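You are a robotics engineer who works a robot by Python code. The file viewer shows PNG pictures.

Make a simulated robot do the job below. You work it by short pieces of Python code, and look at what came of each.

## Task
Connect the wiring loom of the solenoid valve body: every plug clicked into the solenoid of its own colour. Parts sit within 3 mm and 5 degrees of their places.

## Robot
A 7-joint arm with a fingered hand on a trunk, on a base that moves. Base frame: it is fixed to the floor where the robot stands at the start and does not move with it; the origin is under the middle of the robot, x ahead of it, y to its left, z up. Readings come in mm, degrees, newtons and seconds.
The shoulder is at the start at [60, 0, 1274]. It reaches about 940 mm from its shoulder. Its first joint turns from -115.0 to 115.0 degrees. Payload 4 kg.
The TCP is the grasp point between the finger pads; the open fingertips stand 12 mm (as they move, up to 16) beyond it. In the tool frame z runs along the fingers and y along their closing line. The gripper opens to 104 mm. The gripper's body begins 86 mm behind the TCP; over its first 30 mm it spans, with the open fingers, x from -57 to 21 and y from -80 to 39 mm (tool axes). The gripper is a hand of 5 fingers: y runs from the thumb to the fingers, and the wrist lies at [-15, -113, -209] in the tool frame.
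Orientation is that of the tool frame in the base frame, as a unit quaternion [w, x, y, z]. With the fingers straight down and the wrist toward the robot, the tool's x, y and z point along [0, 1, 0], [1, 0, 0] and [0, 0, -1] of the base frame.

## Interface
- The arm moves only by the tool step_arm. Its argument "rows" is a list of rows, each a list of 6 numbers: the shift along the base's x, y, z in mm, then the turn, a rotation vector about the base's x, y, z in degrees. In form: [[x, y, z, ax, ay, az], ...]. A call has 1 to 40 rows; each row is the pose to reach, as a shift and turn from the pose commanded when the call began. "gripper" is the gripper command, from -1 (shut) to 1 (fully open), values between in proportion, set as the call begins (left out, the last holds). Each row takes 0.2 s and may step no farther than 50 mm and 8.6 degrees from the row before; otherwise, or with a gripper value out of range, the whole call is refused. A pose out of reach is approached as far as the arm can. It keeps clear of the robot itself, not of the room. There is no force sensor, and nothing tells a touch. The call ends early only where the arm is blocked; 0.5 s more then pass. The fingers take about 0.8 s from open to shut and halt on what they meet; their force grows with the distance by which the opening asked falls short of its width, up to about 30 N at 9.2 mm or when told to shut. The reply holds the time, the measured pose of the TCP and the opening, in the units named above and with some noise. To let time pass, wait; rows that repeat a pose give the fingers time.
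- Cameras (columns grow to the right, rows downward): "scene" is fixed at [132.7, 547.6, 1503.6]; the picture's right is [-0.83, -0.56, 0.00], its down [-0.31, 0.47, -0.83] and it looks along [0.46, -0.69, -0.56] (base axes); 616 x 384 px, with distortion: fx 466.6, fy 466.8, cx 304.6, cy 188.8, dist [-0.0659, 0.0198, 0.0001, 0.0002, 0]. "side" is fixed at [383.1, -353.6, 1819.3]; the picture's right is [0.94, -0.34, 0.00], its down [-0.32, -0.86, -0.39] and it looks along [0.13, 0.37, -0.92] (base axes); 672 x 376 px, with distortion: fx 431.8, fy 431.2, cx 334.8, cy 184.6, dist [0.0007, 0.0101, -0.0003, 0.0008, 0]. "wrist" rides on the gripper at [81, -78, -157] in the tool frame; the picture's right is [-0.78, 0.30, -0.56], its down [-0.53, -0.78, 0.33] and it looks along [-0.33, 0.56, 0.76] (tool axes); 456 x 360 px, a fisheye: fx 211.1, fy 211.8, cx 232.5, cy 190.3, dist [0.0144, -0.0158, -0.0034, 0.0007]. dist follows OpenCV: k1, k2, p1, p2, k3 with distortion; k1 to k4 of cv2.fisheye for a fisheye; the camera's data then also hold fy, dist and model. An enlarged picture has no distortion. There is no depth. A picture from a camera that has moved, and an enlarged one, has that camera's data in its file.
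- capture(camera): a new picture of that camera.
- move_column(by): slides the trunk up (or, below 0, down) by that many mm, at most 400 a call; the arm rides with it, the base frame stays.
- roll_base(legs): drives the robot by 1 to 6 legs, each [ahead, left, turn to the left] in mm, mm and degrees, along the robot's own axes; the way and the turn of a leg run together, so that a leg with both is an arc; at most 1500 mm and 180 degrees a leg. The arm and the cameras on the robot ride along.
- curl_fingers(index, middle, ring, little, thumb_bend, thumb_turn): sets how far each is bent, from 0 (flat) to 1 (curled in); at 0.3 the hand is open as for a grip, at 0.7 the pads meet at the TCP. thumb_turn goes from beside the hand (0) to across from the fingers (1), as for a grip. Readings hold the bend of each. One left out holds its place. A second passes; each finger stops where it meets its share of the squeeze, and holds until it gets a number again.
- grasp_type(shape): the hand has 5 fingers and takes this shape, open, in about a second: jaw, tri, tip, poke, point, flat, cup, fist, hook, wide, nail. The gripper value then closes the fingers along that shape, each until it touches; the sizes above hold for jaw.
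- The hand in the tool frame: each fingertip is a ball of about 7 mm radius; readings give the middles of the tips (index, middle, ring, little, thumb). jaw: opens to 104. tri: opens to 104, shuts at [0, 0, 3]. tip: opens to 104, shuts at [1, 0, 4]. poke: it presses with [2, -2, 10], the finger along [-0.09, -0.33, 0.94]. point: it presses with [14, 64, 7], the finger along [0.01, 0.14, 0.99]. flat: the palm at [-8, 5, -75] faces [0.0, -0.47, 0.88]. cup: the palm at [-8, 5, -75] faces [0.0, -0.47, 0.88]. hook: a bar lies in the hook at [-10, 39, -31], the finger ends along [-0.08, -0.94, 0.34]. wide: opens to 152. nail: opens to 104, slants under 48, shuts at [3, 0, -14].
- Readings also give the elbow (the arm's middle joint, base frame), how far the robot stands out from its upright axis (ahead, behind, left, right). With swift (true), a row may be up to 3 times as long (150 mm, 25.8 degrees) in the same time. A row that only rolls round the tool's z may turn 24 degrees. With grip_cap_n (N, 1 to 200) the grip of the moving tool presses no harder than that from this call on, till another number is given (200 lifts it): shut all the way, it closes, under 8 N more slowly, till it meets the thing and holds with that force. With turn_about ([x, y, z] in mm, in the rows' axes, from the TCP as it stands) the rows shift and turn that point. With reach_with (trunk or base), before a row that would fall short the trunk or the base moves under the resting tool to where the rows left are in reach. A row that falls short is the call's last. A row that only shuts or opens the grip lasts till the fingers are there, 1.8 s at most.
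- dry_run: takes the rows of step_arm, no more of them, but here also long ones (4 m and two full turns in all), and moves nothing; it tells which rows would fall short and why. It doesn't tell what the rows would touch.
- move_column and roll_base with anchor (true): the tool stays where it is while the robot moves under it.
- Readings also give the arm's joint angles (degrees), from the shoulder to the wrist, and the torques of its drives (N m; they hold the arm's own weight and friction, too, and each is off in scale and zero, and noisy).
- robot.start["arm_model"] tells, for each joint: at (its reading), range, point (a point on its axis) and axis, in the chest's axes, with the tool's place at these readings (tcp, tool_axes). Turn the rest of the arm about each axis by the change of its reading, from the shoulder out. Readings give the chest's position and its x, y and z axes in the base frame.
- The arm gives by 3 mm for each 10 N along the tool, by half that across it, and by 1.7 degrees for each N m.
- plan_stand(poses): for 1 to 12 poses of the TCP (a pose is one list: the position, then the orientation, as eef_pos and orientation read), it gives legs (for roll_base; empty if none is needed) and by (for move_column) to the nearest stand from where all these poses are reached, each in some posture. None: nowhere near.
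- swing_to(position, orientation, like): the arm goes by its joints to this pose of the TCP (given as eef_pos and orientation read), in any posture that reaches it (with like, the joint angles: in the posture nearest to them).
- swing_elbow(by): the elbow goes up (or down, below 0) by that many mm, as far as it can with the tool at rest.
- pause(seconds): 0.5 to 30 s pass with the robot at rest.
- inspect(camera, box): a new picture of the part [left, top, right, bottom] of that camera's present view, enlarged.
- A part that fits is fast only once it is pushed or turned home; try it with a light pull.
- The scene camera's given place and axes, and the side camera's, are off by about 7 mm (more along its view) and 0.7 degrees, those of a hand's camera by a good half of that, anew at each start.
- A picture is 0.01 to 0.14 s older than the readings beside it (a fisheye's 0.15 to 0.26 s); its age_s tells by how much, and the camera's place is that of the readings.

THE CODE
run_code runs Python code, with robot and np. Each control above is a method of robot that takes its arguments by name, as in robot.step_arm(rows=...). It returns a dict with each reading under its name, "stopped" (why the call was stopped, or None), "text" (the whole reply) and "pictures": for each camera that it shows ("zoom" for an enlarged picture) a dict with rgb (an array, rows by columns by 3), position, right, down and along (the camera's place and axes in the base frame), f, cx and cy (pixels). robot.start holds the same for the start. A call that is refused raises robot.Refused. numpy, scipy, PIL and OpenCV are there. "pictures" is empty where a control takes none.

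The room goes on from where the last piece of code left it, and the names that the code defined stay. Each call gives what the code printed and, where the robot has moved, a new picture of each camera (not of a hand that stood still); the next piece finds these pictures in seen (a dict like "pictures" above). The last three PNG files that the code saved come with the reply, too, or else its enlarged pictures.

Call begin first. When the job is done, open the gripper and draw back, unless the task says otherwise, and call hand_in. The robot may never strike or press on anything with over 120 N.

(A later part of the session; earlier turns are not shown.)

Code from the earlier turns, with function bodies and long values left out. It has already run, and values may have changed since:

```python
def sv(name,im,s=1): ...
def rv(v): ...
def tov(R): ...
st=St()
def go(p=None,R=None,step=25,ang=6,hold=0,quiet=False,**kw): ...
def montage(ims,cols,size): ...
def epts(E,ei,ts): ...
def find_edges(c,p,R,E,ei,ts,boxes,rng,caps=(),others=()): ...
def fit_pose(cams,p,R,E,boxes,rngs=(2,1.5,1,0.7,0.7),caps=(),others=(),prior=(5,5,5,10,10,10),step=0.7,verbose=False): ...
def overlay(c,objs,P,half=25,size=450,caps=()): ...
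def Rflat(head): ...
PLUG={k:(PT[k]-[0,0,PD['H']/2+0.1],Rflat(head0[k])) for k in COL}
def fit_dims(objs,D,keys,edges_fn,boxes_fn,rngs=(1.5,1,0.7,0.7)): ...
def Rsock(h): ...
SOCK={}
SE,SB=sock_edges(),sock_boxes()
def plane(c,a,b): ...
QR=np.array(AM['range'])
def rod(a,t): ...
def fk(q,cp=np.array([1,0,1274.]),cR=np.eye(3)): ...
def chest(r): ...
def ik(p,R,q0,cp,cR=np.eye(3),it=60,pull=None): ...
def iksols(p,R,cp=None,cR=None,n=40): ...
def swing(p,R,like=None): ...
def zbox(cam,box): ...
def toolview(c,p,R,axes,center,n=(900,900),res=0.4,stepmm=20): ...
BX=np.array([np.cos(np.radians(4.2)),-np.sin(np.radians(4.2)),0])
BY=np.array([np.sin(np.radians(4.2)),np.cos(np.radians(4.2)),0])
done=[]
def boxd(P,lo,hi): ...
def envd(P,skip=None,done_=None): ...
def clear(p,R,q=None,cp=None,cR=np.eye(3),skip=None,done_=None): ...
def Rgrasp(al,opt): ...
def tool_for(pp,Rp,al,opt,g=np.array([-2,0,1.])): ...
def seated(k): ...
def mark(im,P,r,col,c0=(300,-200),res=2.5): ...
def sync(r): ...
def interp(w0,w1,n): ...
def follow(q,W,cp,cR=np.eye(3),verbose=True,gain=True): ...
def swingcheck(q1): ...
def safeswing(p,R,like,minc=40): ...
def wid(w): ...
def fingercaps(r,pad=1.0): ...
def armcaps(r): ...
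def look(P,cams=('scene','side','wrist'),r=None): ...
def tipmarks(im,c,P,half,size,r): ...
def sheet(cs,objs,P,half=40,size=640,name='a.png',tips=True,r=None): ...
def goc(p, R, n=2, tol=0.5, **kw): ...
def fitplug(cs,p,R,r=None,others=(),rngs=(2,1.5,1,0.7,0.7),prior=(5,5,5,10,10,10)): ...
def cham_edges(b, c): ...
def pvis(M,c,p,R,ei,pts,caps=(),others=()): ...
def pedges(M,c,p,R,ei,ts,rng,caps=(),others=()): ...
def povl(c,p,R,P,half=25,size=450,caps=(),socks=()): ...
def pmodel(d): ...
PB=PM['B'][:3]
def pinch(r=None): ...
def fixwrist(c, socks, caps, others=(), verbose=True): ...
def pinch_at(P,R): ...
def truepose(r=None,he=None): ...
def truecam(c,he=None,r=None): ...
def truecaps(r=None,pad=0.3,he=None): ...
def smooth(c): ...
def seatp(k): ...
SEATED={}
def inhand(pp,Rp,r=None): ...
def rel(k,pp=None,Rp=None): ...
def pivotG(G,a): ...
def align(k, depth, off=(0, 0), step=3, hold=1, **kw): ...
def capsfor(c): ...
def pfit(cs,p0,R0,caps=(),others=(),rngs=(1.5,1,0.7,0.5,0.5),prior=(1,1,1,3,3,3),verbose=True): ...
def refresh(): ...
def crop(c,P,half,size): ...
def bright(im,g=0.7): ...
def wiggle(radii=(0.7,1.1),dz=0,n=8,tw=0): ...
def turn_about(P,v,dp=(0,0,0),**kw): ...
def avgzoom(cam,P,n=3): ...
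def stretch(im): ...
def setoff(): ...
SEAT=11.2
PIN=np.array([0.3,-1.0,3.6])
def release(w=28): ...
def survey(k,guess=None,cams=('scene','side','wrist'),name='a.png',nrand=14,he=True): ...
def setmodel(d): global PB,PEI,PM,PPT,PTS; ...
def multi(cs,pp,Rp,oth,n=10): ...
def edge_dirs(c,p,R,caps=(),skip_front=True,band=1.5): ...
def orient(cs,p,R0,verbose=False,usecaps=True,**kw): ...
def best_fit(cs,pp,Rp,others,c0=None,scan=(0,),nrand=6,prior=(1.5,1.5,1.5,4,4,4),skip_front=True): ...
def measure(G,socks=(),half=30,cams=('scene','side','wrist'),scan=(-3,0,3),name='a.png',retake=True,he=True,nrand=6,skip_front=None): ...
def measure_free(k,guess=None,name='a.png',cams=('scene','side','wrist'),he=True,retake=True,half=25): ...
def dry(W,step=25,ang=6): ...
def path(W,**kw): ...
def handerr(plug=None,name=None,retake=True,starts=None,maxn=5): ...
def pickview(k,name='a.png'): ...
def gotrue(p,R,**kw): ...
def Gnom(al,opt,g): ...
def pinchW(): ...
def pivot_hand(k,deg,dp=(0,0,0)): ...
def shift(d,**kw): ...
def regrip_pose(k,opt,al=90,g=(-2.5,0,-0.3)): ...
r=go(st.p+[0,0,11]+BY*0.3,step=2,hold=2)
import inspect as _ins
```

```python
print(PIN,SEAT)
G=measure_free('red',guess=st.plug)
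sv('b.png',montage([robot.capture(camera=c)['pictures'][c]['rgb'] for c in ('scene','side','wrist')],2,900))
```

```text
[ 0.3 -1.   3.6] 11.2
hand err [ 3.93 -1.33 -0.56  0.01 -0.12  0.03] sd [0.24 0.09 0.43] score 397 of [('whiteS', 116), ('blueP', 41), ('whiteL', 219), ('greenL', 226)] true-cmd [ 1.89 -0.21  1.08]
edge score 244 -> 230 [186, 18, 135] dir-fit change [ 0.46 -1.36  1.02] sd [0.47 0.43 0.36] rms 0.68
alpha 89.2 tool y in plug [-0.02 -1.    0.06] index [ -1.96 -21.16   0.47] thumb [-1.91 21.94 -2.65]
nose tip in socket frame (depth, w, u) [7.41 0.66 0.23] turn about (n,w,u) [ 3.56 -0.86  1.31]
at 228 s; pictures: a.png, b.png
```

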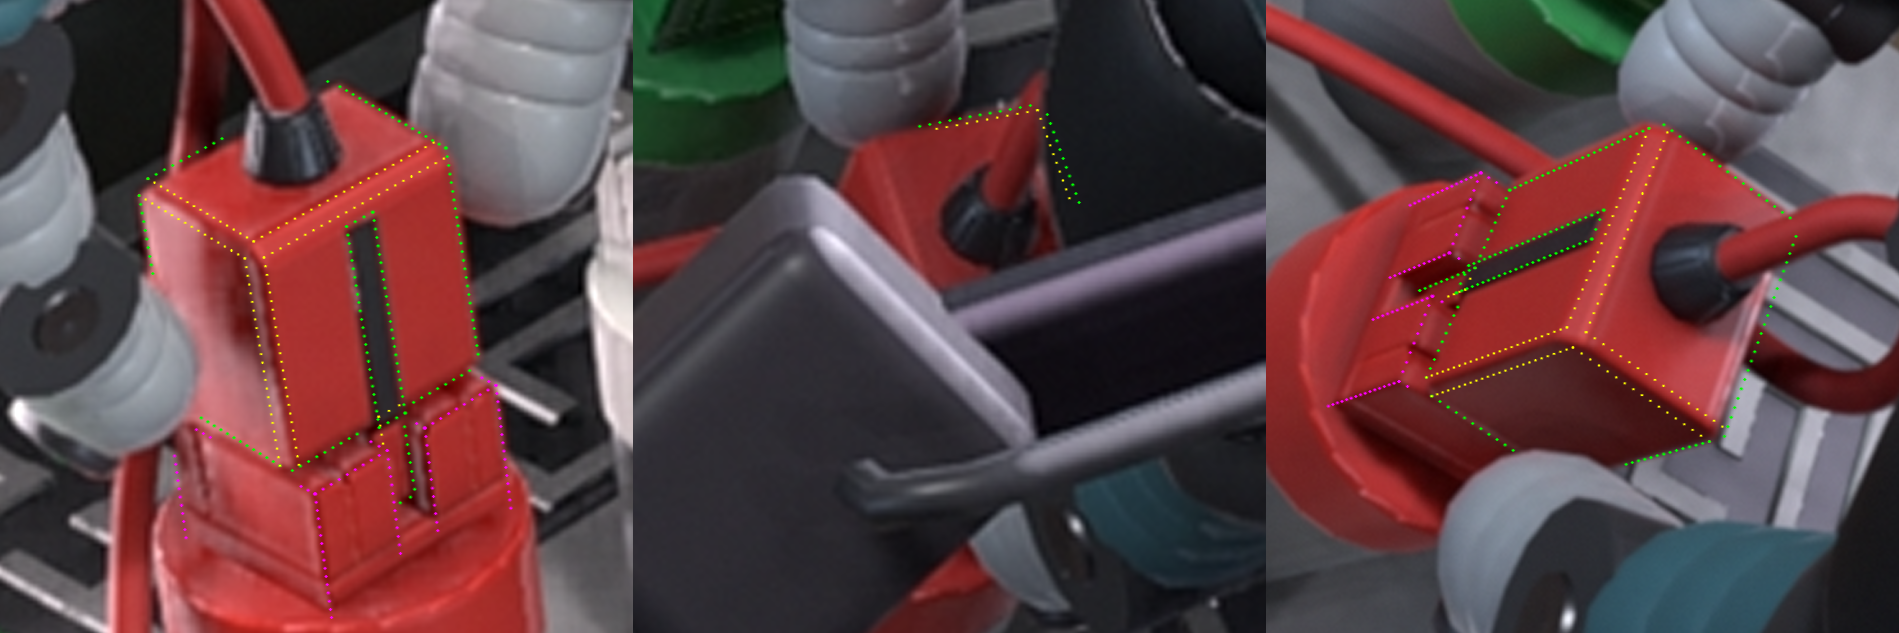

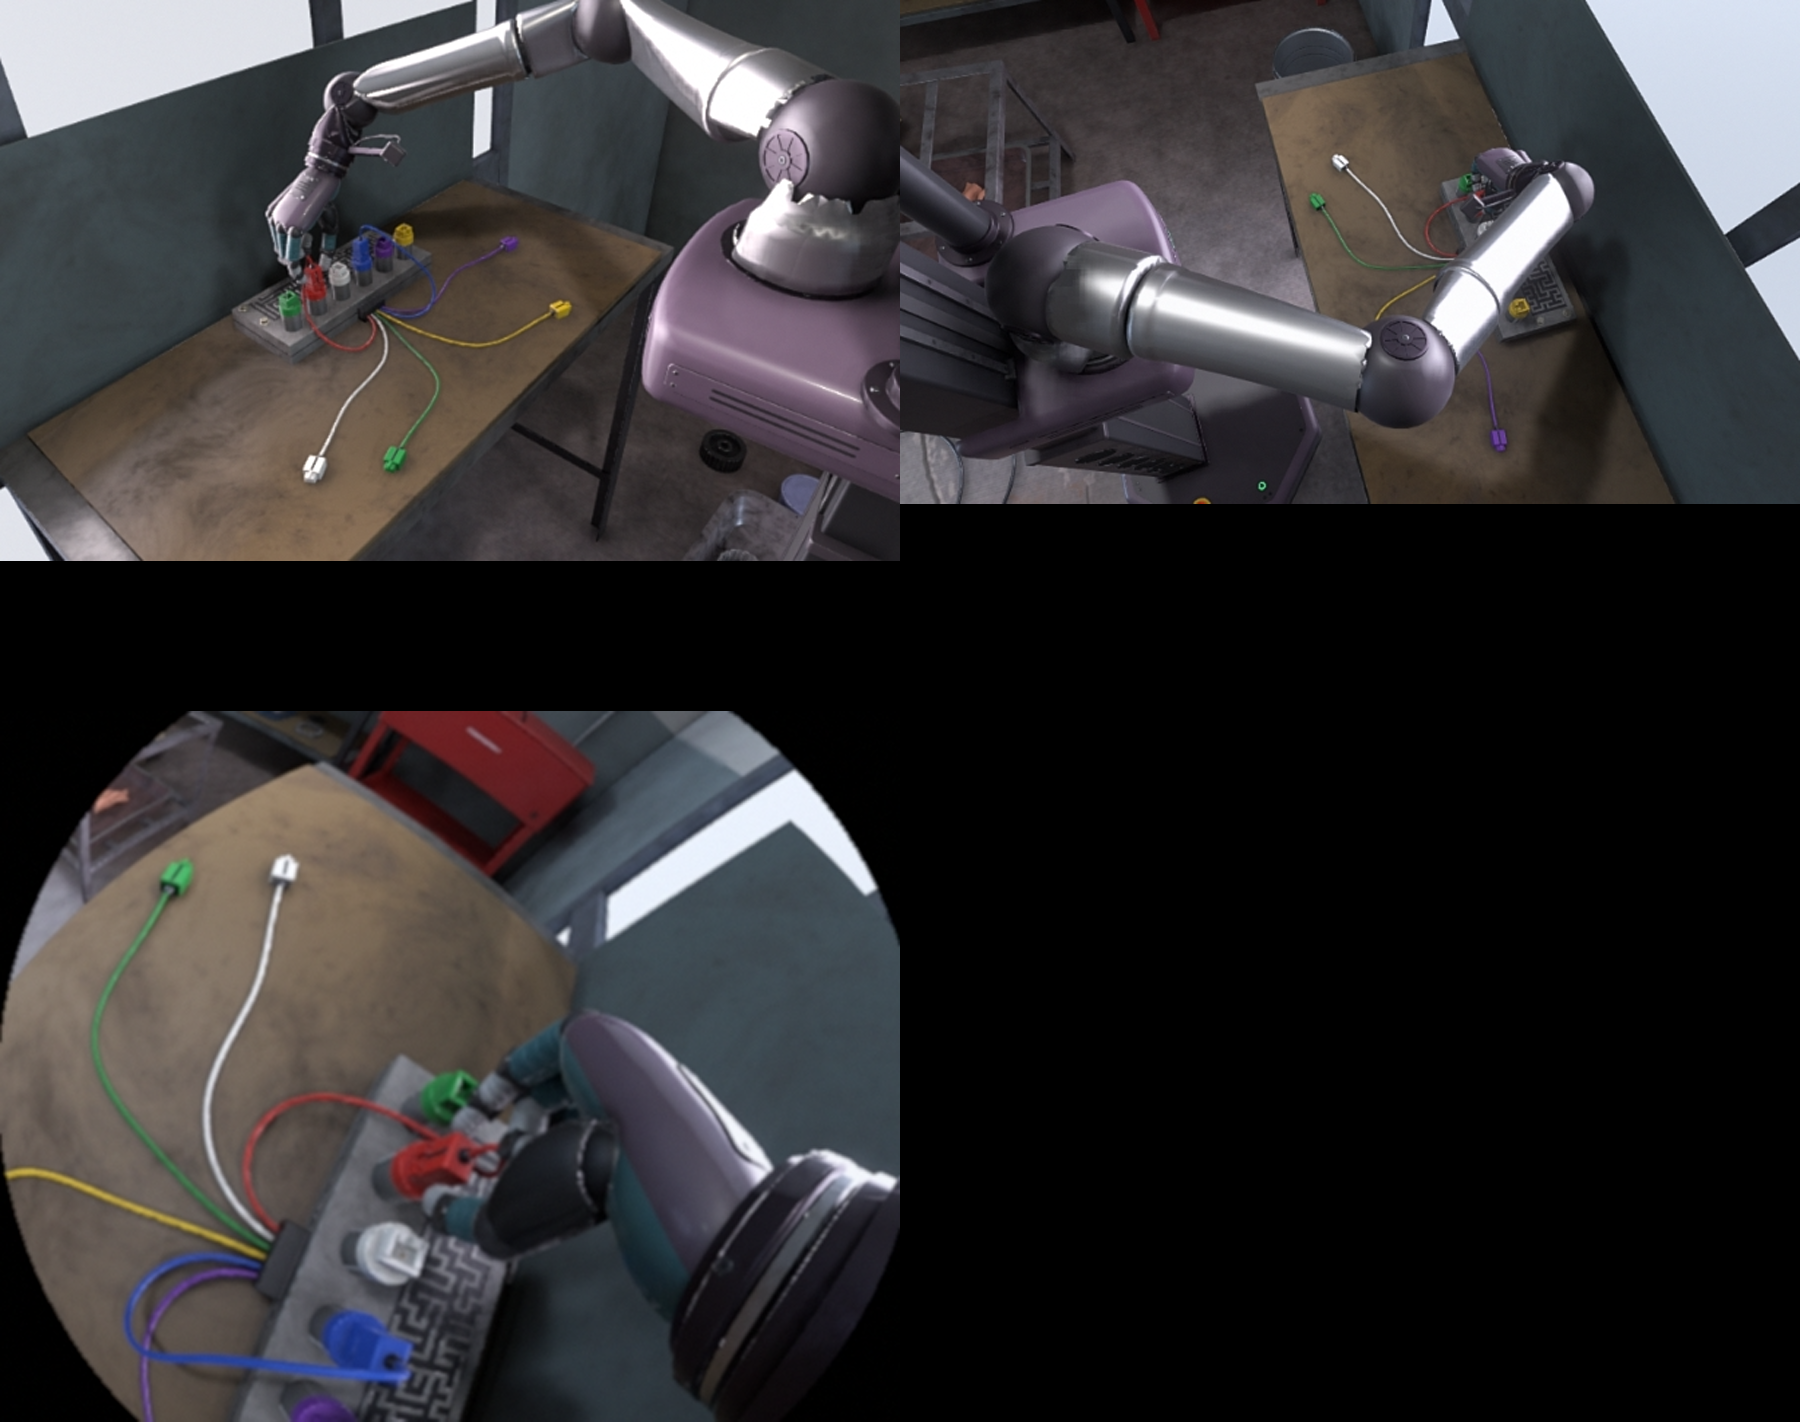

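```python
k='red'
setoff()
p,R=regrip_pose(k,'B')
print(p,truepose()[0],tov(R@truepose()[1].T))
pp=st.plug[0].copy()
Q=rv([0,0,1.5]);p=pp+Q@(p-pp);R=Q@R
gotrue(p,R,step=3,ang=2,hold=2)
go(gripper=-1,grip_cap_n=15,hold=6)
G=measure_free(k,guess=st.plug)
```

```text
offset true - commanded [ 1.89 -0.21  1.08]
[744.57   4.85 968.08] [744.44   2.8  967.31] [-0.12 -0.04  0.08]
t 229.3 pos [741.4, 6.2, 967.5] dp [-1.25  1.12  0.49] dR [ 0.13 -0.03  0.01] w 28.5 q [34.0, 86.7, 67.2, 65.1, -38.7, 56.4, -76.9] stop None
t 231.6 pos [740.9, 6.2, 967.0] dp [-1.75  1.12 -0.01] dR [ 0.13 -0.02  0.12] w 14.8 q [34.0, 86.7, 67.2, 65.1, -38.7, 56.4, -76.9] stop None
settled by [ 1.19 -1.53 -0.17]
hand err [ 2.03 -0.21 -0.17  0.04  0.01  0.04] sd [0.24 0.09 0.46] score 404 of [('whiteS', 121), ('blueP', 34), ('whiteL', 215), ('greenL', 216)] true-cmd [ 1.47 -0.61 -0.35]
edge score 193 -> 194 [128, 16, 113] dir-fit change [-0.76 -0.19 -0.55] sd [0.59 0.77 0.68] rms 0.40
alpha 90.7 tool y in plug [-0.01 -1.    0.01] index [ -0.71 -13.09   1.14] thumb [-1.58 14.5  -0.57]
nose tip in socket frame (depth, w, u) [ 7.39 -0.11 -0.3 ] turn about (n,w,u) [-1.16  0.65  0.76]
at 232 s; pictures: scene, wrist, side, a.png
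```

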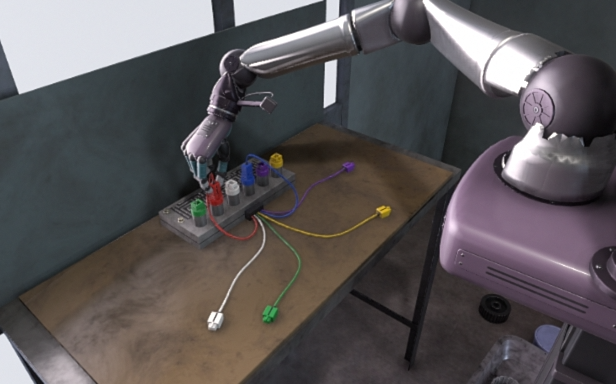

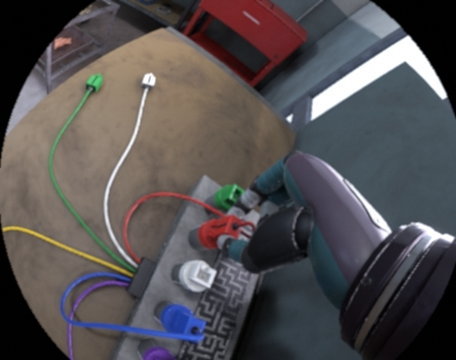

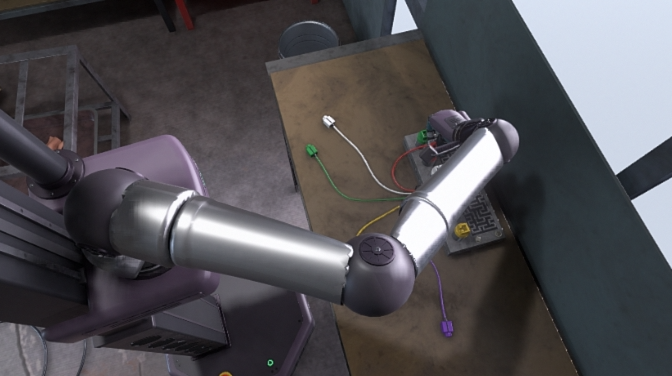

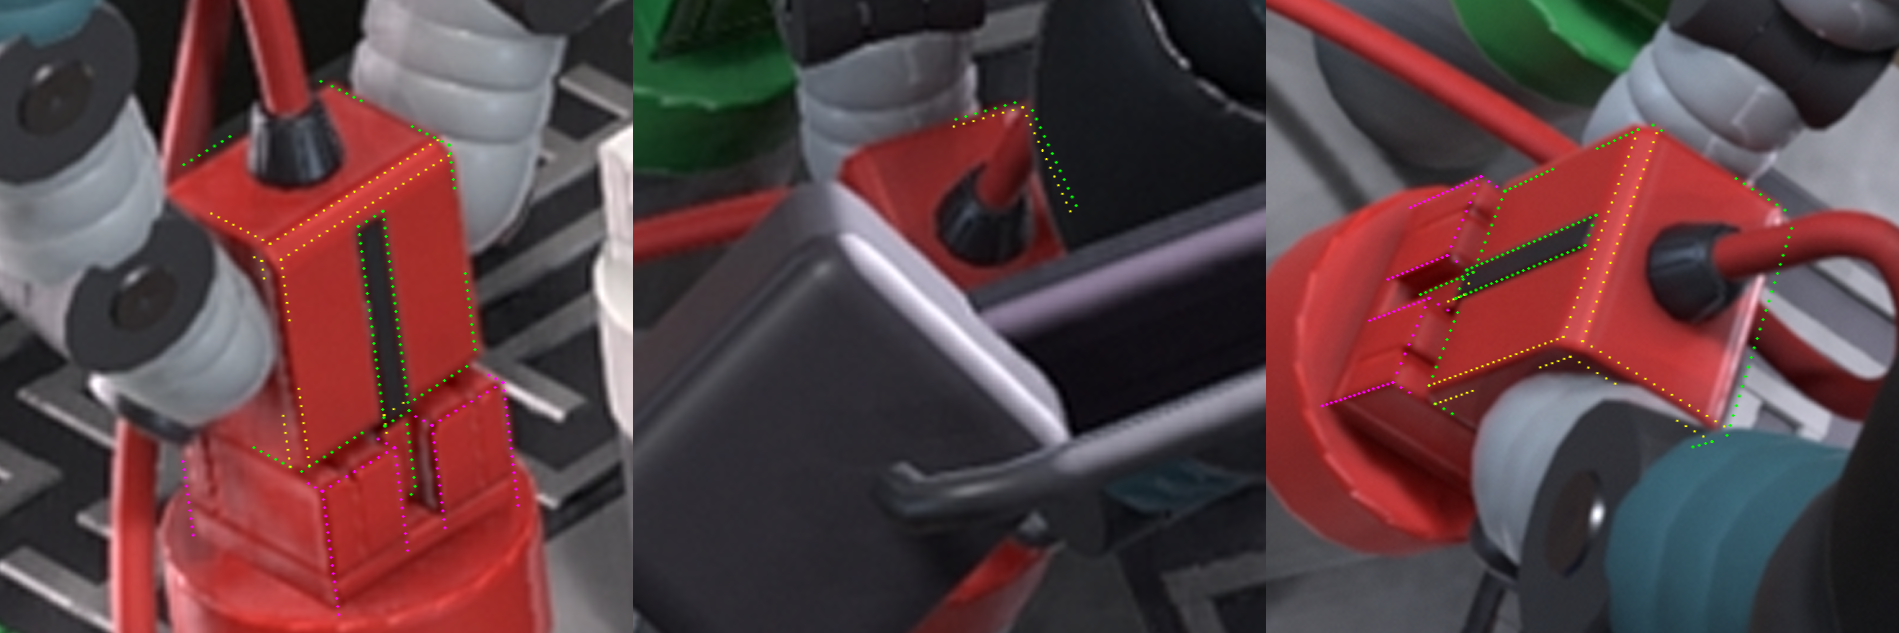

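```python
go(gripper=-1,grip_cap_n=18,hold=2,quiet=True)
go(st.p+[0,-0.7,-8],step=2,hold=2)
go(st.p+[0,0.7,7.2],step=2,hold=2)
release(27)
st.off=np.array([1.6,-0.5,0.5])
G=measure_free(k,guess=st.plug)
```

```text
t 233.9 pos [743.2, 5.5, 965.6] dp [0.55 1.12 6.59] dR [ 0.24 -0.26 -0.1 ] w 13.5 q [33.8, 87.0, 67.1, 64.6, -38.6, 56.3, -77.2] stop None
t 235.4 pos [743.5, 5.4, 965.6] dp [ 0.85  0.32 -0.61] dR [ 0.01 -0.02  0.01] w 13.6 q [33.9, 86.6, 67.0, 65.0, -38.5, 56.3, -77.0] stop None
soft [0.6, 13.8, 3.7] [0.9, -16.3, 2.8] 14.5
open [0.1, 21.3, 3.5] [-0.2, -21.7, 3.2] 24.8
settled by [-1.93  0.32  0.41]
hand err [ 2.73 -1.09 -0.    0.08 -0.14 -0.09] sd [0.22 0.08 0.39] score 402 of [('whiteS', 115), ('blueP', 42), ('whiteL', 219), ('greenL', 213)] true-cmd [ 2.05 -0.45  0.4 ]
edge score 241 -> 232 [185, 12, 133] dir-fit change [ 0.44 -0.91  0.69] sd [0.44 0.39 0.35] rms 0.61
alpha 89.0 tool y in plug [-0.01 -1.    0.07] index [ -1.17 -22.23   1.16] thumb [-1.07 20.64 -2.22]
nose tip in socket frame (depth, w, u) [7.23 0.48 0.05] turn about (n,w,u) [ 2.48 -0.83  0.84]
at 241 s; pictures: scene, wrist, side, a.png
```

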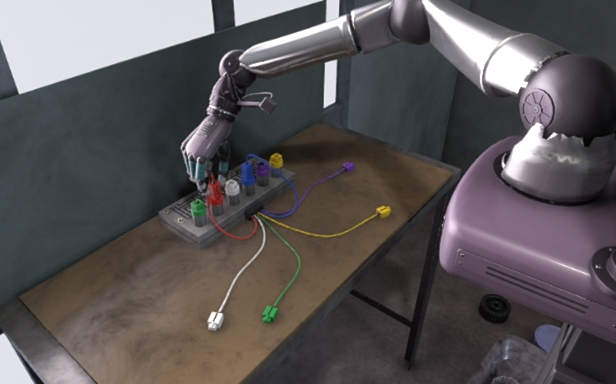

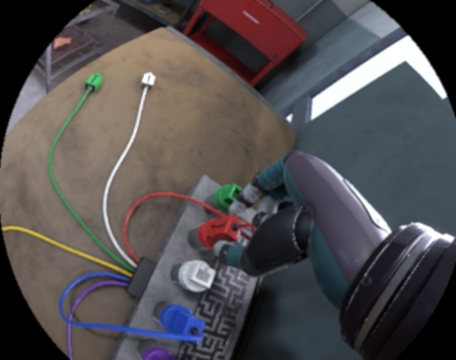

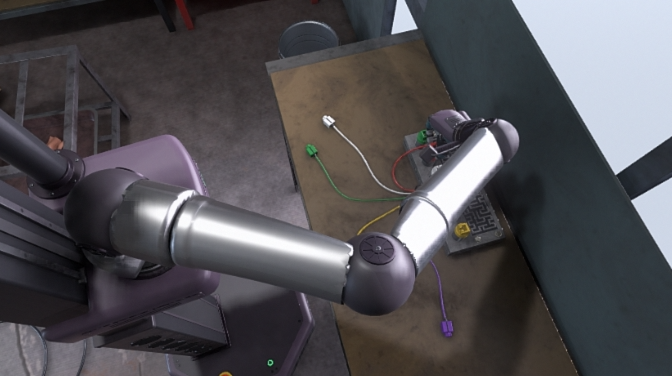

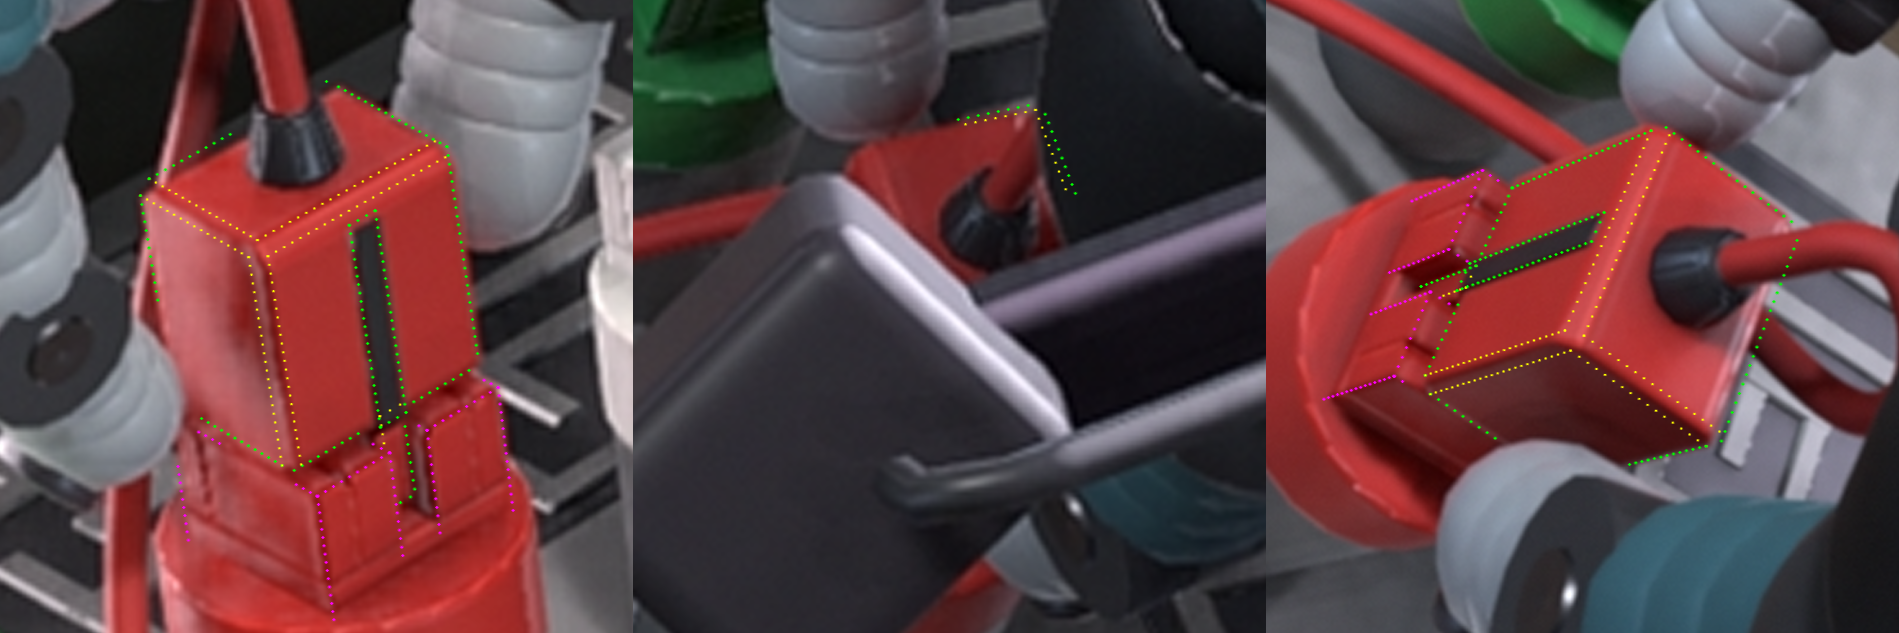

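```python
go(gripper=wid(31),hold=2,quiet=True)
go(st.p+[0,0,45],step=8,hold=2)
G=measure_free(k,guess=st.plug,half=40)
```

```text
t 244.2 pos [742.9, 4.6, 1011.2] dp [ 0.25 -0.48 -0.01] dR [ 0.01 -0.02  0.12] w 27.9 q [34.9, 82.4, 69.3, 66.7, -37.6, 59.0, -74.4] stop None
settled by [0.11 0.77 0.21]
hand err [ 2.04 -1.25 -1.74  0.08  0.01 -0.09] sd [0.14 0.12 0.15] score 447 of [('whiteS', 121), ('greenS', 161), ('purpleS', 117), ('blueP', 46), ('whiteL', 210)] true-cmd [ 2.4  -0.96 -1.54]
edge score 241 -> 240 [189, 16, 132] dir-fit change [-1.29 -0.73 -0.55] sd [0.57 0.55 0.43] rms 0.35
alpha 89.2 tool y in plug [-0.   -1.    0.07] index [-44.44 -23.02   1.59] thumb [-44.54  23.87  -1.7 ]
nose tip in socket frame (depth, w, u) [ 7.36  0.44 -0.01] turn about (n,w,u) [ 2.36 -0.72  0.51]
at 244 s; pictures: scene, wrist, side, a.png
```

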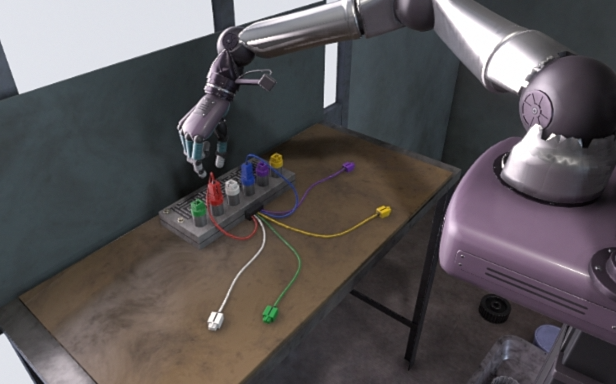

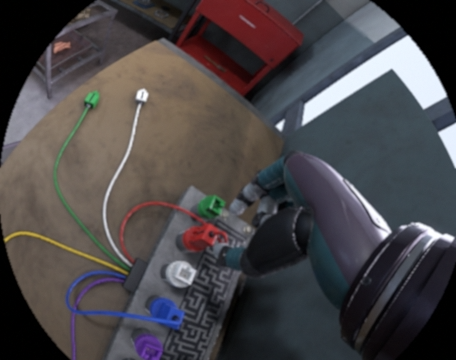

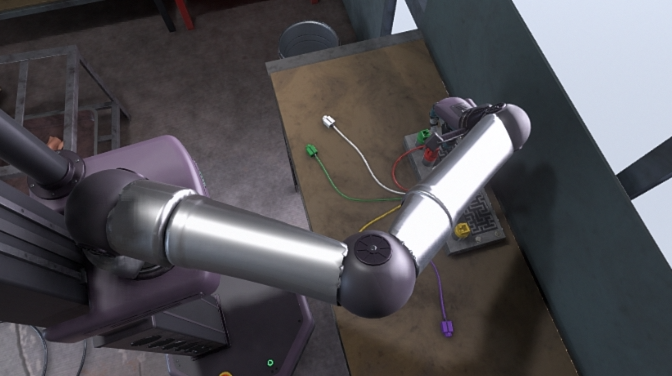

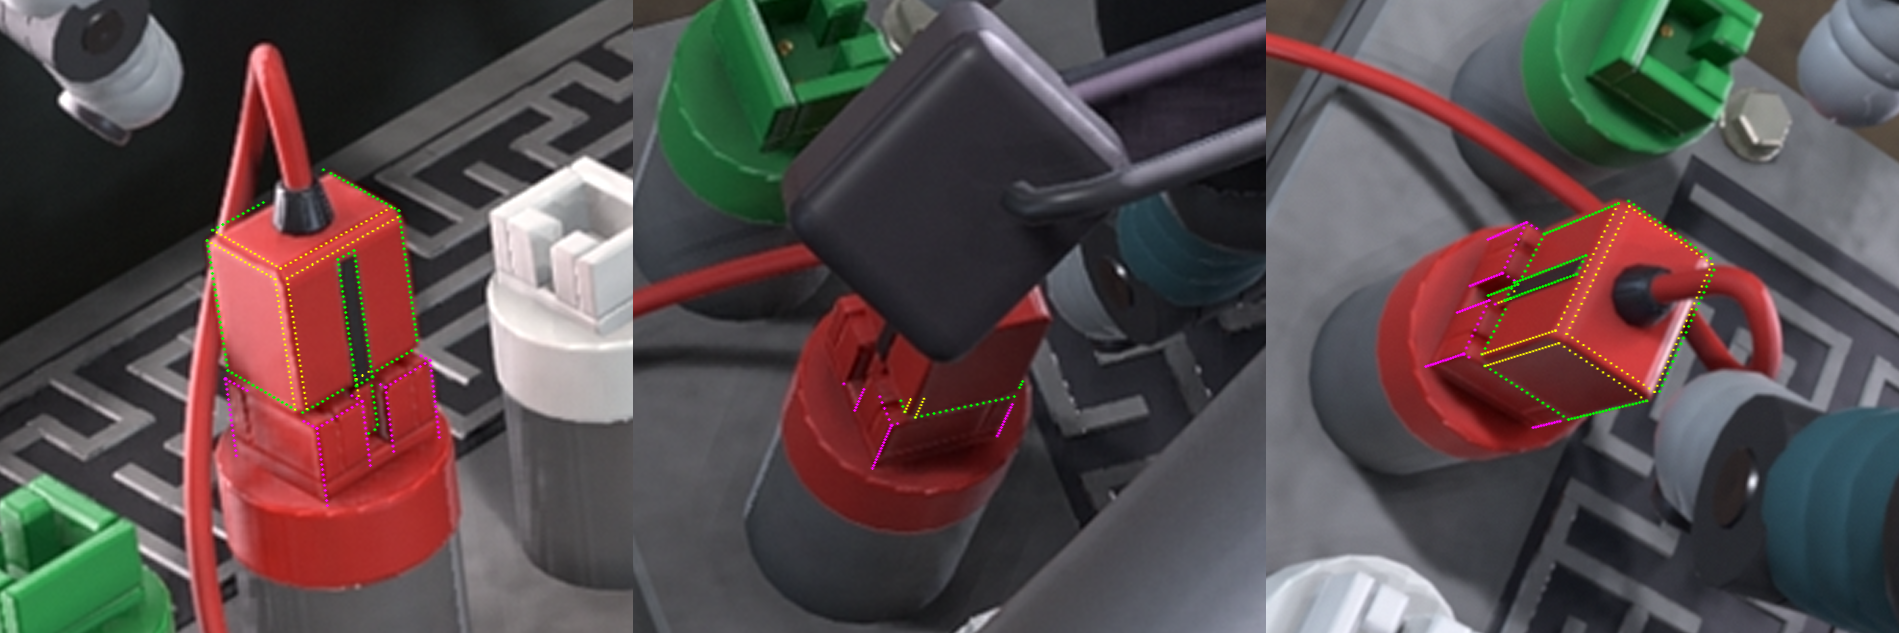

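```python
SEATED['red']=st.plug; done.append('red')
print(np.array(SB)); print(np.array(PB)); print(QR)
go(st.p+[0,0,40],step=15)
k='white'
g=np.array([-3.3,0,0.8]);al=38
pk=tool_for(*PLUG[k],al,'B',g)
cp,cR=chest(st.last)
def Rup(U):  # upright plug frame with rib toward U
    n=np.array([0,0,-1.]);U=np.array(U,float);return np.c_[n,np.cross(U,n),U]
print(Rup(BY).T, SOCK['white'][1].T)
pvL=tool_for(SOCK['white'][0]-BX*16+[0,0,12],Rup(BX),90,'B',g)
pvG=tool_for(SOCK['green'][0]-BX*14+[0,0,12],Rup(BX),90,'B',g)
ins=tool_for(*seated(k),90,'B',g)
for name,P in (('pick',pk),('pivot white',pvL),('pivot green',pvG),('ins',ins)):
    s=iksols(*P)
    print(name,P[0],len(s),clear(*P,skip=k))
    for m,q,e in s[:4]: print('   ',round(m),q.round(),e.round(),clear(*P,q,cp,cR,skip=k))
```

```text
[[[ 0.   -9.54 -7.52]
  [12.    9.54 -4.82]]

 [[ 0.   -9.54 -4.82]
  [12.   -6.84  9.55]]

 [[ 0.    6.84 -4.82]
  [12.    9.54  9.55]]

 [[ 0.   -6.84  4.82]
  [10.   -1.98  9.55]]

 [[ 0.    1.98  4.82]
  [10.    6.84  9.55]]

 [[10.   -6.84 -4.82]
  [12.    6.84  9.55]]]
[[[-10.97  -9.95  -7.65]
  [ 10.97   9.95   7.65]]

 [[  8.97  -6.16  -4.54]
  [ 18.83   6.16   4.54]]

 [[  8.97  -1.53   0.  ]
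  [ 18.68   1.53   7.85]]]
[[-112.  112.]
 [ -18.  155.]
 [-147.  147.]
 [   2.  152.]
 [-164.  164.]
 [-115.  115.]
 [-172.  172.]]
t 245.4 pos [743.3, 6.1, 1051.5] dp [0.65 1.02 0.29] dR [ 0.01 -0.02  0.01] w 27.9 q [35.3, 78.5, 70.7, 67.2, -35.6, 61.6, -72.8] stop None
[[ 0.    0.   -1.  ]
 [-1.    0.07  0.  ]
 [ 0.07  1.    0.  ]] [[ 0.    0.   -1.  ]
 [-1.    0.07  0.  ]
 [ 0.07  1.    0.  ]]
pick [568.71 196.73 873.25] 36 (8.6, 'table', 15)
    49 [-38.  77. -26. 103. -43. -66.  76.] [ 437.  145. 1346.] (8.6, 'table', 15)
    49 [-25.  73. -11. 103. -49. -56.  65.] [ 474.   73. 1372.] (8.6, 'table', 15)
    49 [-21.  72.  -7. 103. -50. -53.  62.] [ 482.   51. 1376.] (8.6, 'table', 15)
    49 [ 30.  93.  48. 103. -13. -13. -29.] [ 473. -242. 1253.] (8.6, 'table', 15)
pivot white [724.92 -42.87 969.5 ] 36 (4.5, 'red', 0)
    57 [-34.  70. -35.  70.  -2.  58. 111.] [ 443.  115. 1390.] (4.5, 'red', 0)
    56 [-37.  72. -41.  70.   6.  59. 107.] [ 436.  132. 1377.] (4.5, 'red', 0)
    56 [-37.  72. -42.  70.   7.  59. 106.] [ 435.  135. 1375.] (4.5, 'red', 0)
    56 [-39.  74. -46.  70.  11.  59. 104.] [ 431.  145. 1365.] (4.5, 'red', 0)
pivot green [733.81  50.8  969.5 ] 36 (4.4, 'red', 5)
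    46 [-39.  74. -36.  59.   2.  69. 116.] [ 431.  146. 1364.] (4.4, 'red', 5)
    46 [-41.  75. -39.  59.   5.  69. 114.] [ 426.  153. 1358.] (4.4, 'red', 5)
    45 [-36.  72. -28.  59.  -6.  70. 120.] [ 439.  129. 1375.] (4.4, 'red', 5)
    45 [-34.  71. -24.  59. -11.  70. 122.] [ 445.  118. 1380.] (4.4, 'red', 5)
ins [741.49 -42.58 968.7 ] 33 (25.3, 'white', 5)
    56 [-21.  57. -26.  96. -55. -13.  76.] [ 442.   39. 1462.] (25.3, 'white', 5)
    56 [-22.  57. -26.  96. -56. -13.  77.] [ 442.   42. 1461.] (25.3, 'white', 5)
    56 [-14.  54. -16.  96. -36.  -8.  51.] [ 446.    1. 1473.] (25.3, 'white', 5)
    56 [-14.  54. -15.  96. -35.  -8.  50.] [ 446.    0. 1473.] (25.3, 'white', 5)
at 245 s; pictures: scene, wrist, side
```

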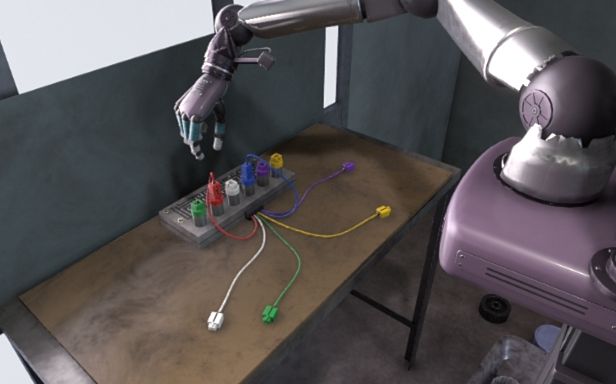

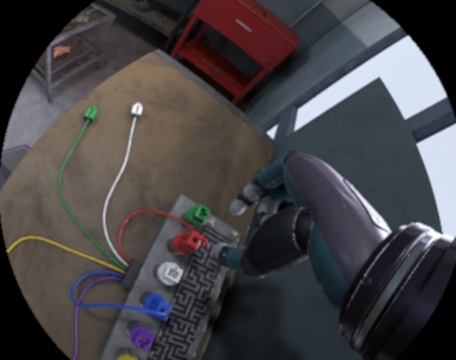

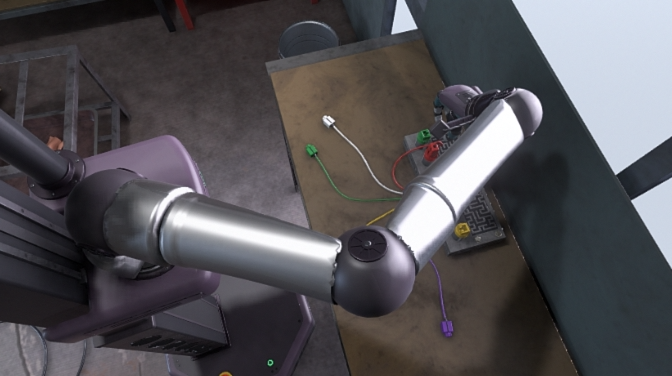

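```python
for dz in (0,-100,-200,-280):
    c2=cp+[0,0,dz];print('dz',dz)
    for name,P in (('pick',pk),('pivot',pvL),('ins',ins)):
        s=iksols(*P,cp=c2,cR=cR,n=60)
        s=[o for o in s if o[1][5]>0] or s
        s=sorted(s,key=lambda o:o[1][2])
        idx=np.unique(np.linspace(0,len(s)-1,5).astype(int)) if s else []
        print(' ',name)
        for i in idx:
            m,q,e=s[i];print('    ',round(m),q.round(),e.round(),clear(*P,q,c2,cR,skip=k))
print(robot.start['arm_model'])
```

```text
dz 0
  pick
     1 [ -84.  154.  -91.  103. -158.   85.  -18.] [184.  85. 955.] (8.6, 'table', 15)
     1 [ -84.  148.  -86.  103. -163.   87.  -24.] [189. 119. 974.] (8.6, 'table', 15)
     37 [  -0.   74.   15.  103.  127.   37. -135.] [ 506.  -66. 1367.] (8.6, 'table', 15)
     1 [ 29.  92.  47. 103. 163.  13. 156.] [ 476. -238. 1258.] (8.6, 'table', 15)
     29 [  43.  111.   64.  103. -135.   21.   72.] [ 409. -290. 1141.] (8.6, 'table', 15)
  pivot
     15 [ -42.  123. -127.   70.   98.  100.   75.] [ 388.  128. 1078.] (4.5, 'red', 0)
     47 [-48.  90. -74.  70.  46.  68.  86.] [ 403.  193. 1271.] (4.5, 'red', 0)
     51 [-46.  84. -65.  70.  35.  64.  91.] [ 411.  183. 1305.] (4.5, 'red', 0)
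     57 [-36.  71. -39.  70.   2.  58. 109.] [ 439.  125. 1383.] (4.5, 'red', 0)
     5 [  21.   95.   81.   70. -114.  110.  142.] [ 496. -192. 1240.] (4.5, 'red', 0)
  ins
     43 [-48.  84. -69.  96. 121.  46. -63.] [ 405.  190. 1303.] (25.3, 'white', 5)
     43 [-24.  58. -29.  96. 121.  15. -98.] [ 440.   54. 1456.] (25.3, 'white', 5)
     46 [  15.   56.   23.   96. -118.   19.  109.] [ 450. -144. 1465.] (25.3, 'white', 5)
     44 [  38.   74.   59.   96. -120.   44.   83.] [ 436. -276. 1364.] (25.3, 'white', 5)
     20 [  46.  116.   99.   96. -144.   76.   50.] [ 386. -295. 1113.] (25.3, 'white', 5)
dz -100
  pick
     2 [ -73.  150. -107.  113. -162.   98.   -8.] [221.  97. 865.] (8.6, 'table', 15)
     38 [ -35.   58.  -23.  113.  126.   58. -102.] [ 415.  102. 1353.] (8.6, 'table', 15)
     39 [  -7.   55.    8.  113.  122.   38. -119.] [ 456.  -33. 1368.] (8.6, 'table', 15)
     39 [   6.   58.   23.  113.  124.   28. -130.] [ 467. -101. 1352.] (8.6, 'table', 15)
     30 [  48.  125.   86.  113. -123.   49.   52.] [ 361. -284.  970.] (8.6, 'table', 15)
  pivot
     7 [ -39.  116. -134.   72.   94.  108.   68.] [ 414.  131. 1016.] (4.5, 'red', 0)
     39 [-50.  84. -83.  72.  45.  76.  79.] [ 393.  199. 1208.] (4.5, 'red', 0)
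     49 [-41.  64. -51.  72.   9.  66.  99.] [ 406.  140. 1322.] (4.5, 'red', 0)
     48 [-29.  56. -27.  72. -15.  67. 113.] [ 422.   75. 1366.] (4.5, 'red', 0)
     20 [ 14.  65.  53.  72. -76.  95. 140.] [ 479. -143. 1317.] (4.5, 'red', 0)
  ins
     54 [-44.  60. -62.  98.  97.  35. -60.] [ 387.  143. 1345.] (25.3, 'white', 5)
     54 [-10.  40. -11.  98.  19.   5. -10.] [ 392.  -27. 1437.] (25.3, 'white', 5)
     54 [ -5.  40.  -4.  98. -21.   5.  27.] [ 393.  -48. 1438.] (25.3, 'white', 5)
     54 [ -1.  40.   2.  98. -45.   7.  49.] [ 394.  -65. 1439.] (25.3, 'white', 5)
     54 [  44.   68.   71.   98. -107.   51.   71.] [ 406. -292. 1300.] (25.3, 'white', 5)
dz -200
  pick
     1 [ -55.  145. -131.  117. -163.  110.    4.] [284.  96. 782.] (7.4, 'table', 35)
     35 [-42.  43. -32. 117. 114.  55. -87.] [ 348.   91. 1325.] (8.6, 'table', 15)
     35 [-35.  41. -25. 117. 113.  51. -90.] [ 356.   64. 1335.] (8.6, 'table', 15)
     35 [  12.   42.   31.  117.  108.   22. -108.] [ 402. -115. 1328.] (8.6, 'table', 15)
     27 [  34.   61.   61.  117. -137.    6.  121.] [ 424. -241. 1237.] (8.6, 'table', 15)
  pivot
     3 [ -38.  105. -136.   69.   86.  112.   61.] [438. 139. 981.] (4.5, 'red', 0)
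     36 [-48.  66. -75.  69.  26.  79.  83.] [ 384.  171. 1209.] (4.5, 'red', 0)
     40 [-43.  57. -57.  69.   8.  75.  94.] [ 384.  132. 1261.] (4.5, 'red', 0)
     34 [-16.  44.  -2.  69. -34.  81. 118.] [ 406.   -2. 1319.] (4.5, 'red', 0)
     13 [ 15.  56.  56.  69. -72. 102. 133.] [ 453. -141. 1263.] (4.5, 'red', 0)
  ins
     40 [ -50.   85. -104.   96.  109.   75.  -43.] [ 394.  199. 1099.] (25.3, 'white', 5)
     53 [-33.  35. -42.  96.  46.  24. -29.] [ 339.   40. 1356.] (25.3, 'white', 5)
     48 [-18.  30. -21.  96.  18.  20.  -8.] [ 338.  -13. 1372.] (25.3, 'white', 5)
     47 [  9.  29.  15.  96. -31.  21.  32.] [ 341.  -96. 1374.] (25.3, 'white', 5)
     56 [ 44.  53.  73.  96. -86.  49.  60.] [ 369. -263. 1281.] (25.3, 'white', 5)
dz -280
  pick
     14 [-74.  81. -92. 117. 131. 101. -50.] [ 268.  264. 1043.] (8.6, 'table', 15)
     35 [ 24.  33.  46. 117.  76.  16. -71.] [ 346. -145. 1282.] (8.6, 'table', 15)
     35 [ 35.  42.  61. 117.  36.   6. -38.] [ 365. -201. 1248.] (8.6, 'table', 15)
     35 [ 37.  45.  65. 117.   2.   5.  -5.] [ 370. -216. 1236.] (8.6, 'table', 15)
     35 [ 45.  76.  89. 117. -91.  32.  69.] [ 411. -307. 1077.] (8.6, 'table', 15)
  pivot
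     8 [ -41.   89. -125.   63.   68.  107.   60.] [433. 163. 997.] (4.5, 'red', 0)
     28 [-47.  62. -80.  63.  25.  87.  79.] [ 380.  159. 1153.] (4.5, 'red', 0)
     31 [-43.  53. -61.  63.   7.  84.  89.] [ 373.  123. 1202.] (4.5, 'red', 0)
     24 [-12.  40.   4.  63. -37.  91. 114.] [ 390.  -20. 1258.] (4.5, 'red', 0)
     5 [ 15.  53.  62.  63. -73. 110. 127.] [ 439. -139. 1201.] (4.5, 'red', 0)
  ins
     43 [ -51.   69. -102.   90.   93.   72.  -41.] [ 377.  186. 1112.] (25.3, 'white', 5)
     51 [-42.  33. -58.  90.  44.  38. -24.] [ 312.   62. 1282.] (25.3, 'white', 5)
     41 [-10.  23. -10.  90.   0.  31.   6.] [ 304.  -45. 1312.] (25.3, 'white', 5)
     42 [ 14.  24.  22.  90. -24.  33.  24.] [ 307. -102. 1310.] (25.3, 'white', 5)
     62 [ 45.  44.  75.  90. -71.  52.  50.] [ 341. -241. 1242.] (25.3, 'white', 5)
{'at': [78.16, 13.06, 17.39, 112.67, 42.59, 44.24, -90.32], 'range': [[-112.0, 112.0], [-18.0, 155.0], [-147.0, 147.0], [2.0, 152.0], [-164.0, 164.0], [-115.0, 115.0], [-172.0, 172.0]], 'point': [[59.4, 0.4, -99.9], [59.4, 0.4, 0.1], [64.2, -22.8, 102.4], [75.4, -76.9, 341.1], [123.4, -155.1, 276.8], [225.4, -321.2, 140.2], [267.5, -321.2, 84.3]], 'axis': [[0.0005, -0.0003, -1.0], [0.9787, 0.2052, 0.0004], [0.0459, -0.2209, 0.9742], [0.8742, 0.4809, 0.0679], [0.4284, -0.6978, -0.5741], [0.7983, -0.0053, 0.6022], [0.6022, -0.0002, -0.7983]], 'slides': [False, False, False, False, False, False, False], 'tcp': [339.0, -306.2, -69.0], 'tool_axes': [[-0.0001, 1.0, -0.0003], [1.0, 0.0001, 0.0005], [0.0005, -0.0003, -1.0]]}
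at 245 s; pictures: none, as the robot has not moved
```

```python
c2=cp+[0,0,-240]
def Rhand(psi): # upright hand, tool y heading psi
    y=np.array([np.cos(np.radians(psi)),np.sin(np.radians(psi)),0]);z=np.array([0,0,-1.]);return np.c_[np.cross(y,z),y,z]
p1=np.array([660,60,1060.])
q1=follow(st.last['joint angles'],[(st.p,st.R),(p1,Rhand(60))],cp,cR)
q=q1
for dz in np.linspace(0,-240,13):
    q,ok=ik(p1,Rhand(60),q,cp+[0,0,dz],cR,it=40)
print(q.round(),ok)
W=[(p1,Rhand(60)),(np.array([600,150,1000.]),Rhand(23)),(pk[0]+[0,0,60],pk[1]),pk,(pk[0]+[15,-25,70],pk[1]),(np.array([620,100,1010.]),Rhand(20)),(np.array([660,20,1020.]),Rhand(-40)),(np.array([690,-40,1010.]),pvL[1]),pvL,(pvL[0]+[0,0,20],pvL[1]),(pvL[0]+[-10,0,30],Rhand(-50)),(ins[0]+[0,0,30],ins[1]),ins]
follow(q,W,c2,cR)
```

```text
[ 660.   60. 1060.] [ 35.  54.  53. 101. -20.  22. -46.] clear (86.2, 'red', 0) margin 51 maxstep 6
[ 45.  34.  71.  87.  -8.  52. -42.] True
[ 600.  150. 1000.] [  0.  11.  29. 108. -17.  26.  17.] clear (126.2, 'red', 15) margin 29 maxstep 11
[569. 197. 933.] [ 36.  40.  64. 117.  27.   8. -26.] clear (68.6, 'table', 15) margin 29 maxstep 11
[569. 197. 873.] [ 34.  51.  61. 118.  24.  -0. -32.] clear (8.6, 'table', 15) margin 29 maxstep 11
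[584. 172. 943.] [ 39.  38.  63. 115.  29.  14. -30.] clear (20.3, 'table', 15) margin 29 maxstep 11
[ 620.  100. 1010.] [ -0.   9.  20. 108.  -5.  27.   3.] clear (89.5, 'table', 15) margin 27 maxstep 11
[ 660.   20. 1020.] [-23.  16.  -3.  97. -39.  54.  81.] clear (68.4, 'red', 5) margin 27 maxstep 11
[ 690.  -40. 1010.] [-20.  34.  -7.  72. -31.  87. 113.] clear (54.3, 'blue', 5) margin 27 maxstep 11
[725. -43. 970.] [-18.  42.  -6.  67. -31.  85. 114.] clear (4.5, 'red', 0) margin 27 maxstep 11
[725. -43. 990.] [-17.  41.  -5.  65. -32.  87. 112.] clear (12.9, 'blue', 5) margin 27 maxstep 11
[ 715.  -43. 1000.] [-11.  25.   2.  88. -42.  56.  83.] clear (22.6, 'blue', 5) margin 27 maxstep 11
[741. -43. 999.] [ 12.  24.  19.  91. -23.  31.  23.] clear (33.8, 'blue', 5) margin 27 maxstep 11
[741. -43. 969.] [  9.  26.  15.  93. -24.  26.  24.] clear (25.3, 'white', 5) margin 27 maxstep 11
at 245 s; pictures: none, as the robot has not moved
```

```python
path([(np.array([720,20,1060.]),st.R),(p1,Rhand(60))])
r=robot.move_column(by=-240,anchor=True);print(r['text']);st.last=r
print(np.array(r['eef_pos'])-st.p)
sync(r)
go(gripper=wid(33),hold=2)
W=[(np.array([600,150,1000.]),Rhand(23)),(pk[0]+[0,0,60],pk[1])]
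dry(W)
path(W)
```

```text
t 246.3 pos [720.7, 20.1, 1060.2] dp [0.7 0.1 0.2] dR [ 0.01 -0.02  0.01] w 27.9 q [37.0, 75.9, 70.7, 74.0, -35.3, 58.2, -69.6] stop None
t 247.9 pos [661.1, 60.5, 1060.7] dp [1.1 0.5 0.7] dR [ 0.17  0.19 -0.13] w 27.9 q [38.9, 59.0, 60.1, 100.6, -37.7, 24.6, -32.5] stop None
t: 252.0
eef_pos: [660.7, 62.4, 1060.6]
orientation: [-0.001, 0.26, 0.966, 0.001]
grip_width: 27.9
shape: tip
bend: [0.57, 0.93, 0.95, 0.96, 0.59, 1.0]
fingertips: [[0.3, 22.9, 3.3], [-8.4, -3.3, -46.6], [-24.4, -6.3, -55.7], [-36.4, -7.6, -61.7], [0.3, -24.1, 3.0]]
joint angles: [47.7, 42.4, 82.4, 87.0, -23.5, 54.3, -31.7]
joint torques: [-0.38, -12.67, 6.18, -7.42, 0.55, -0.46, 0.03]
elbow: [328.5, -245.0, 1287.4]
trunk travel left (down, up): [-610.0, 380.0]
robot x, y, heading: [112.2, -65.7, 0.3]
stands out: [617.0, 276.0, 276.0, 276.0]
chest position: [109.6, -68.7, 1029.7]
chest axes: [[1.0, 0.0018, -0.0015], [-0.0018, 1.0, -0.0003], [0.0015, 0.0003, 1.0]]
[0.7 2.4 0.6]
t 253.6 pos [660.6, 60.8, 1059.7] dp [-0.1 -1.6 -0.9] dR [0.03 0.11 0.  ] w 30.0 q [47.9, 42.5, 82.4, 87.1, -23.5, 54.2, -31.8] stop None
every row is in reach
fingertips at the last pose, as now bent (base frame): [[589.0, 207.0, 930.0], [580.0, 161.0, 965.0], [584.0, 142.0, 962.0], [588.0, 131.0, 960.0], [546.0, 187.0, 931.0]]
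t 256.3 pos [599.6, 147.7, 1001.0] dp [-0.4 -2.3  1. ] dR [0.06 0.1  0.16] w 30.0 q [21.3, 15.1, 53.7, 108.5, -32.1, 28.2, 28.2] stop None
t 258.3 pos [568.1, 194.0, 933.3] dp [-0.61 -2.73  0.05] dR [0.02 0.03 0.17] w 30.0 q [39.9, 45.1, 69.8, 116.9, -17.7, 7.8, 14.6] stop None
at 258 s; pictures: scene, wrist, side
```

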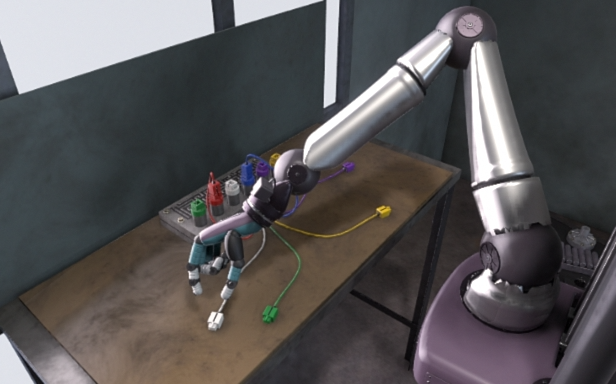

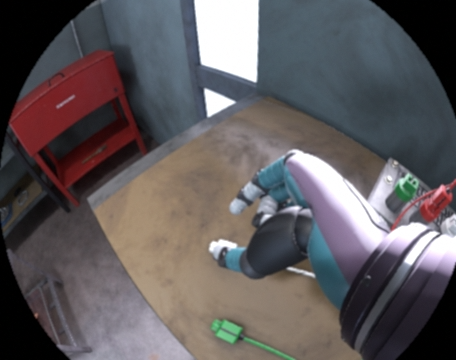

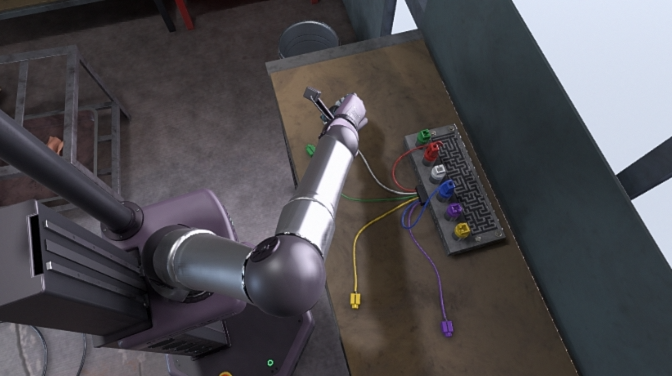

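```python
go(pk[0]+[0,0,22],pk[1],step=12,hold=1)
st.off=np.array([1.5,-2,0.]);st.he=np.array([1.5,0,0,0,0,0.])
G=pickview('white');setoff()
```

```text
t 260.4 pos [569.6, 194.2, 895.2] dp [ 0.89 -2.53 -0.05] dR [0.04 0.06 0.12] w 30.0 q [36.1, 49.0, 63.9, 117.5, -19.6, 2.9, 12.7] stop None
settled by [ 0.21  0.74 -0.41]
hand err [ 1.33 -0.8  -0.23 -0.01 -0.02  0.05] sd [0.08 0.1  0.2 ] score 329 of [('whiteL', 199), ('greenL', 264)] true-cmd [ 2.43 -2.6  -0.7 ]
alpha 38.0 tool y in plug [ 0. -1.  0.] index [ -6.23 -25.78  21.36] thumb [-7.11 21.92 22.57]
offset true - commanded [ 2.43 -2.6  -0.7 ]
at 260 s; pictures: scene, wrist, side, a.png
```

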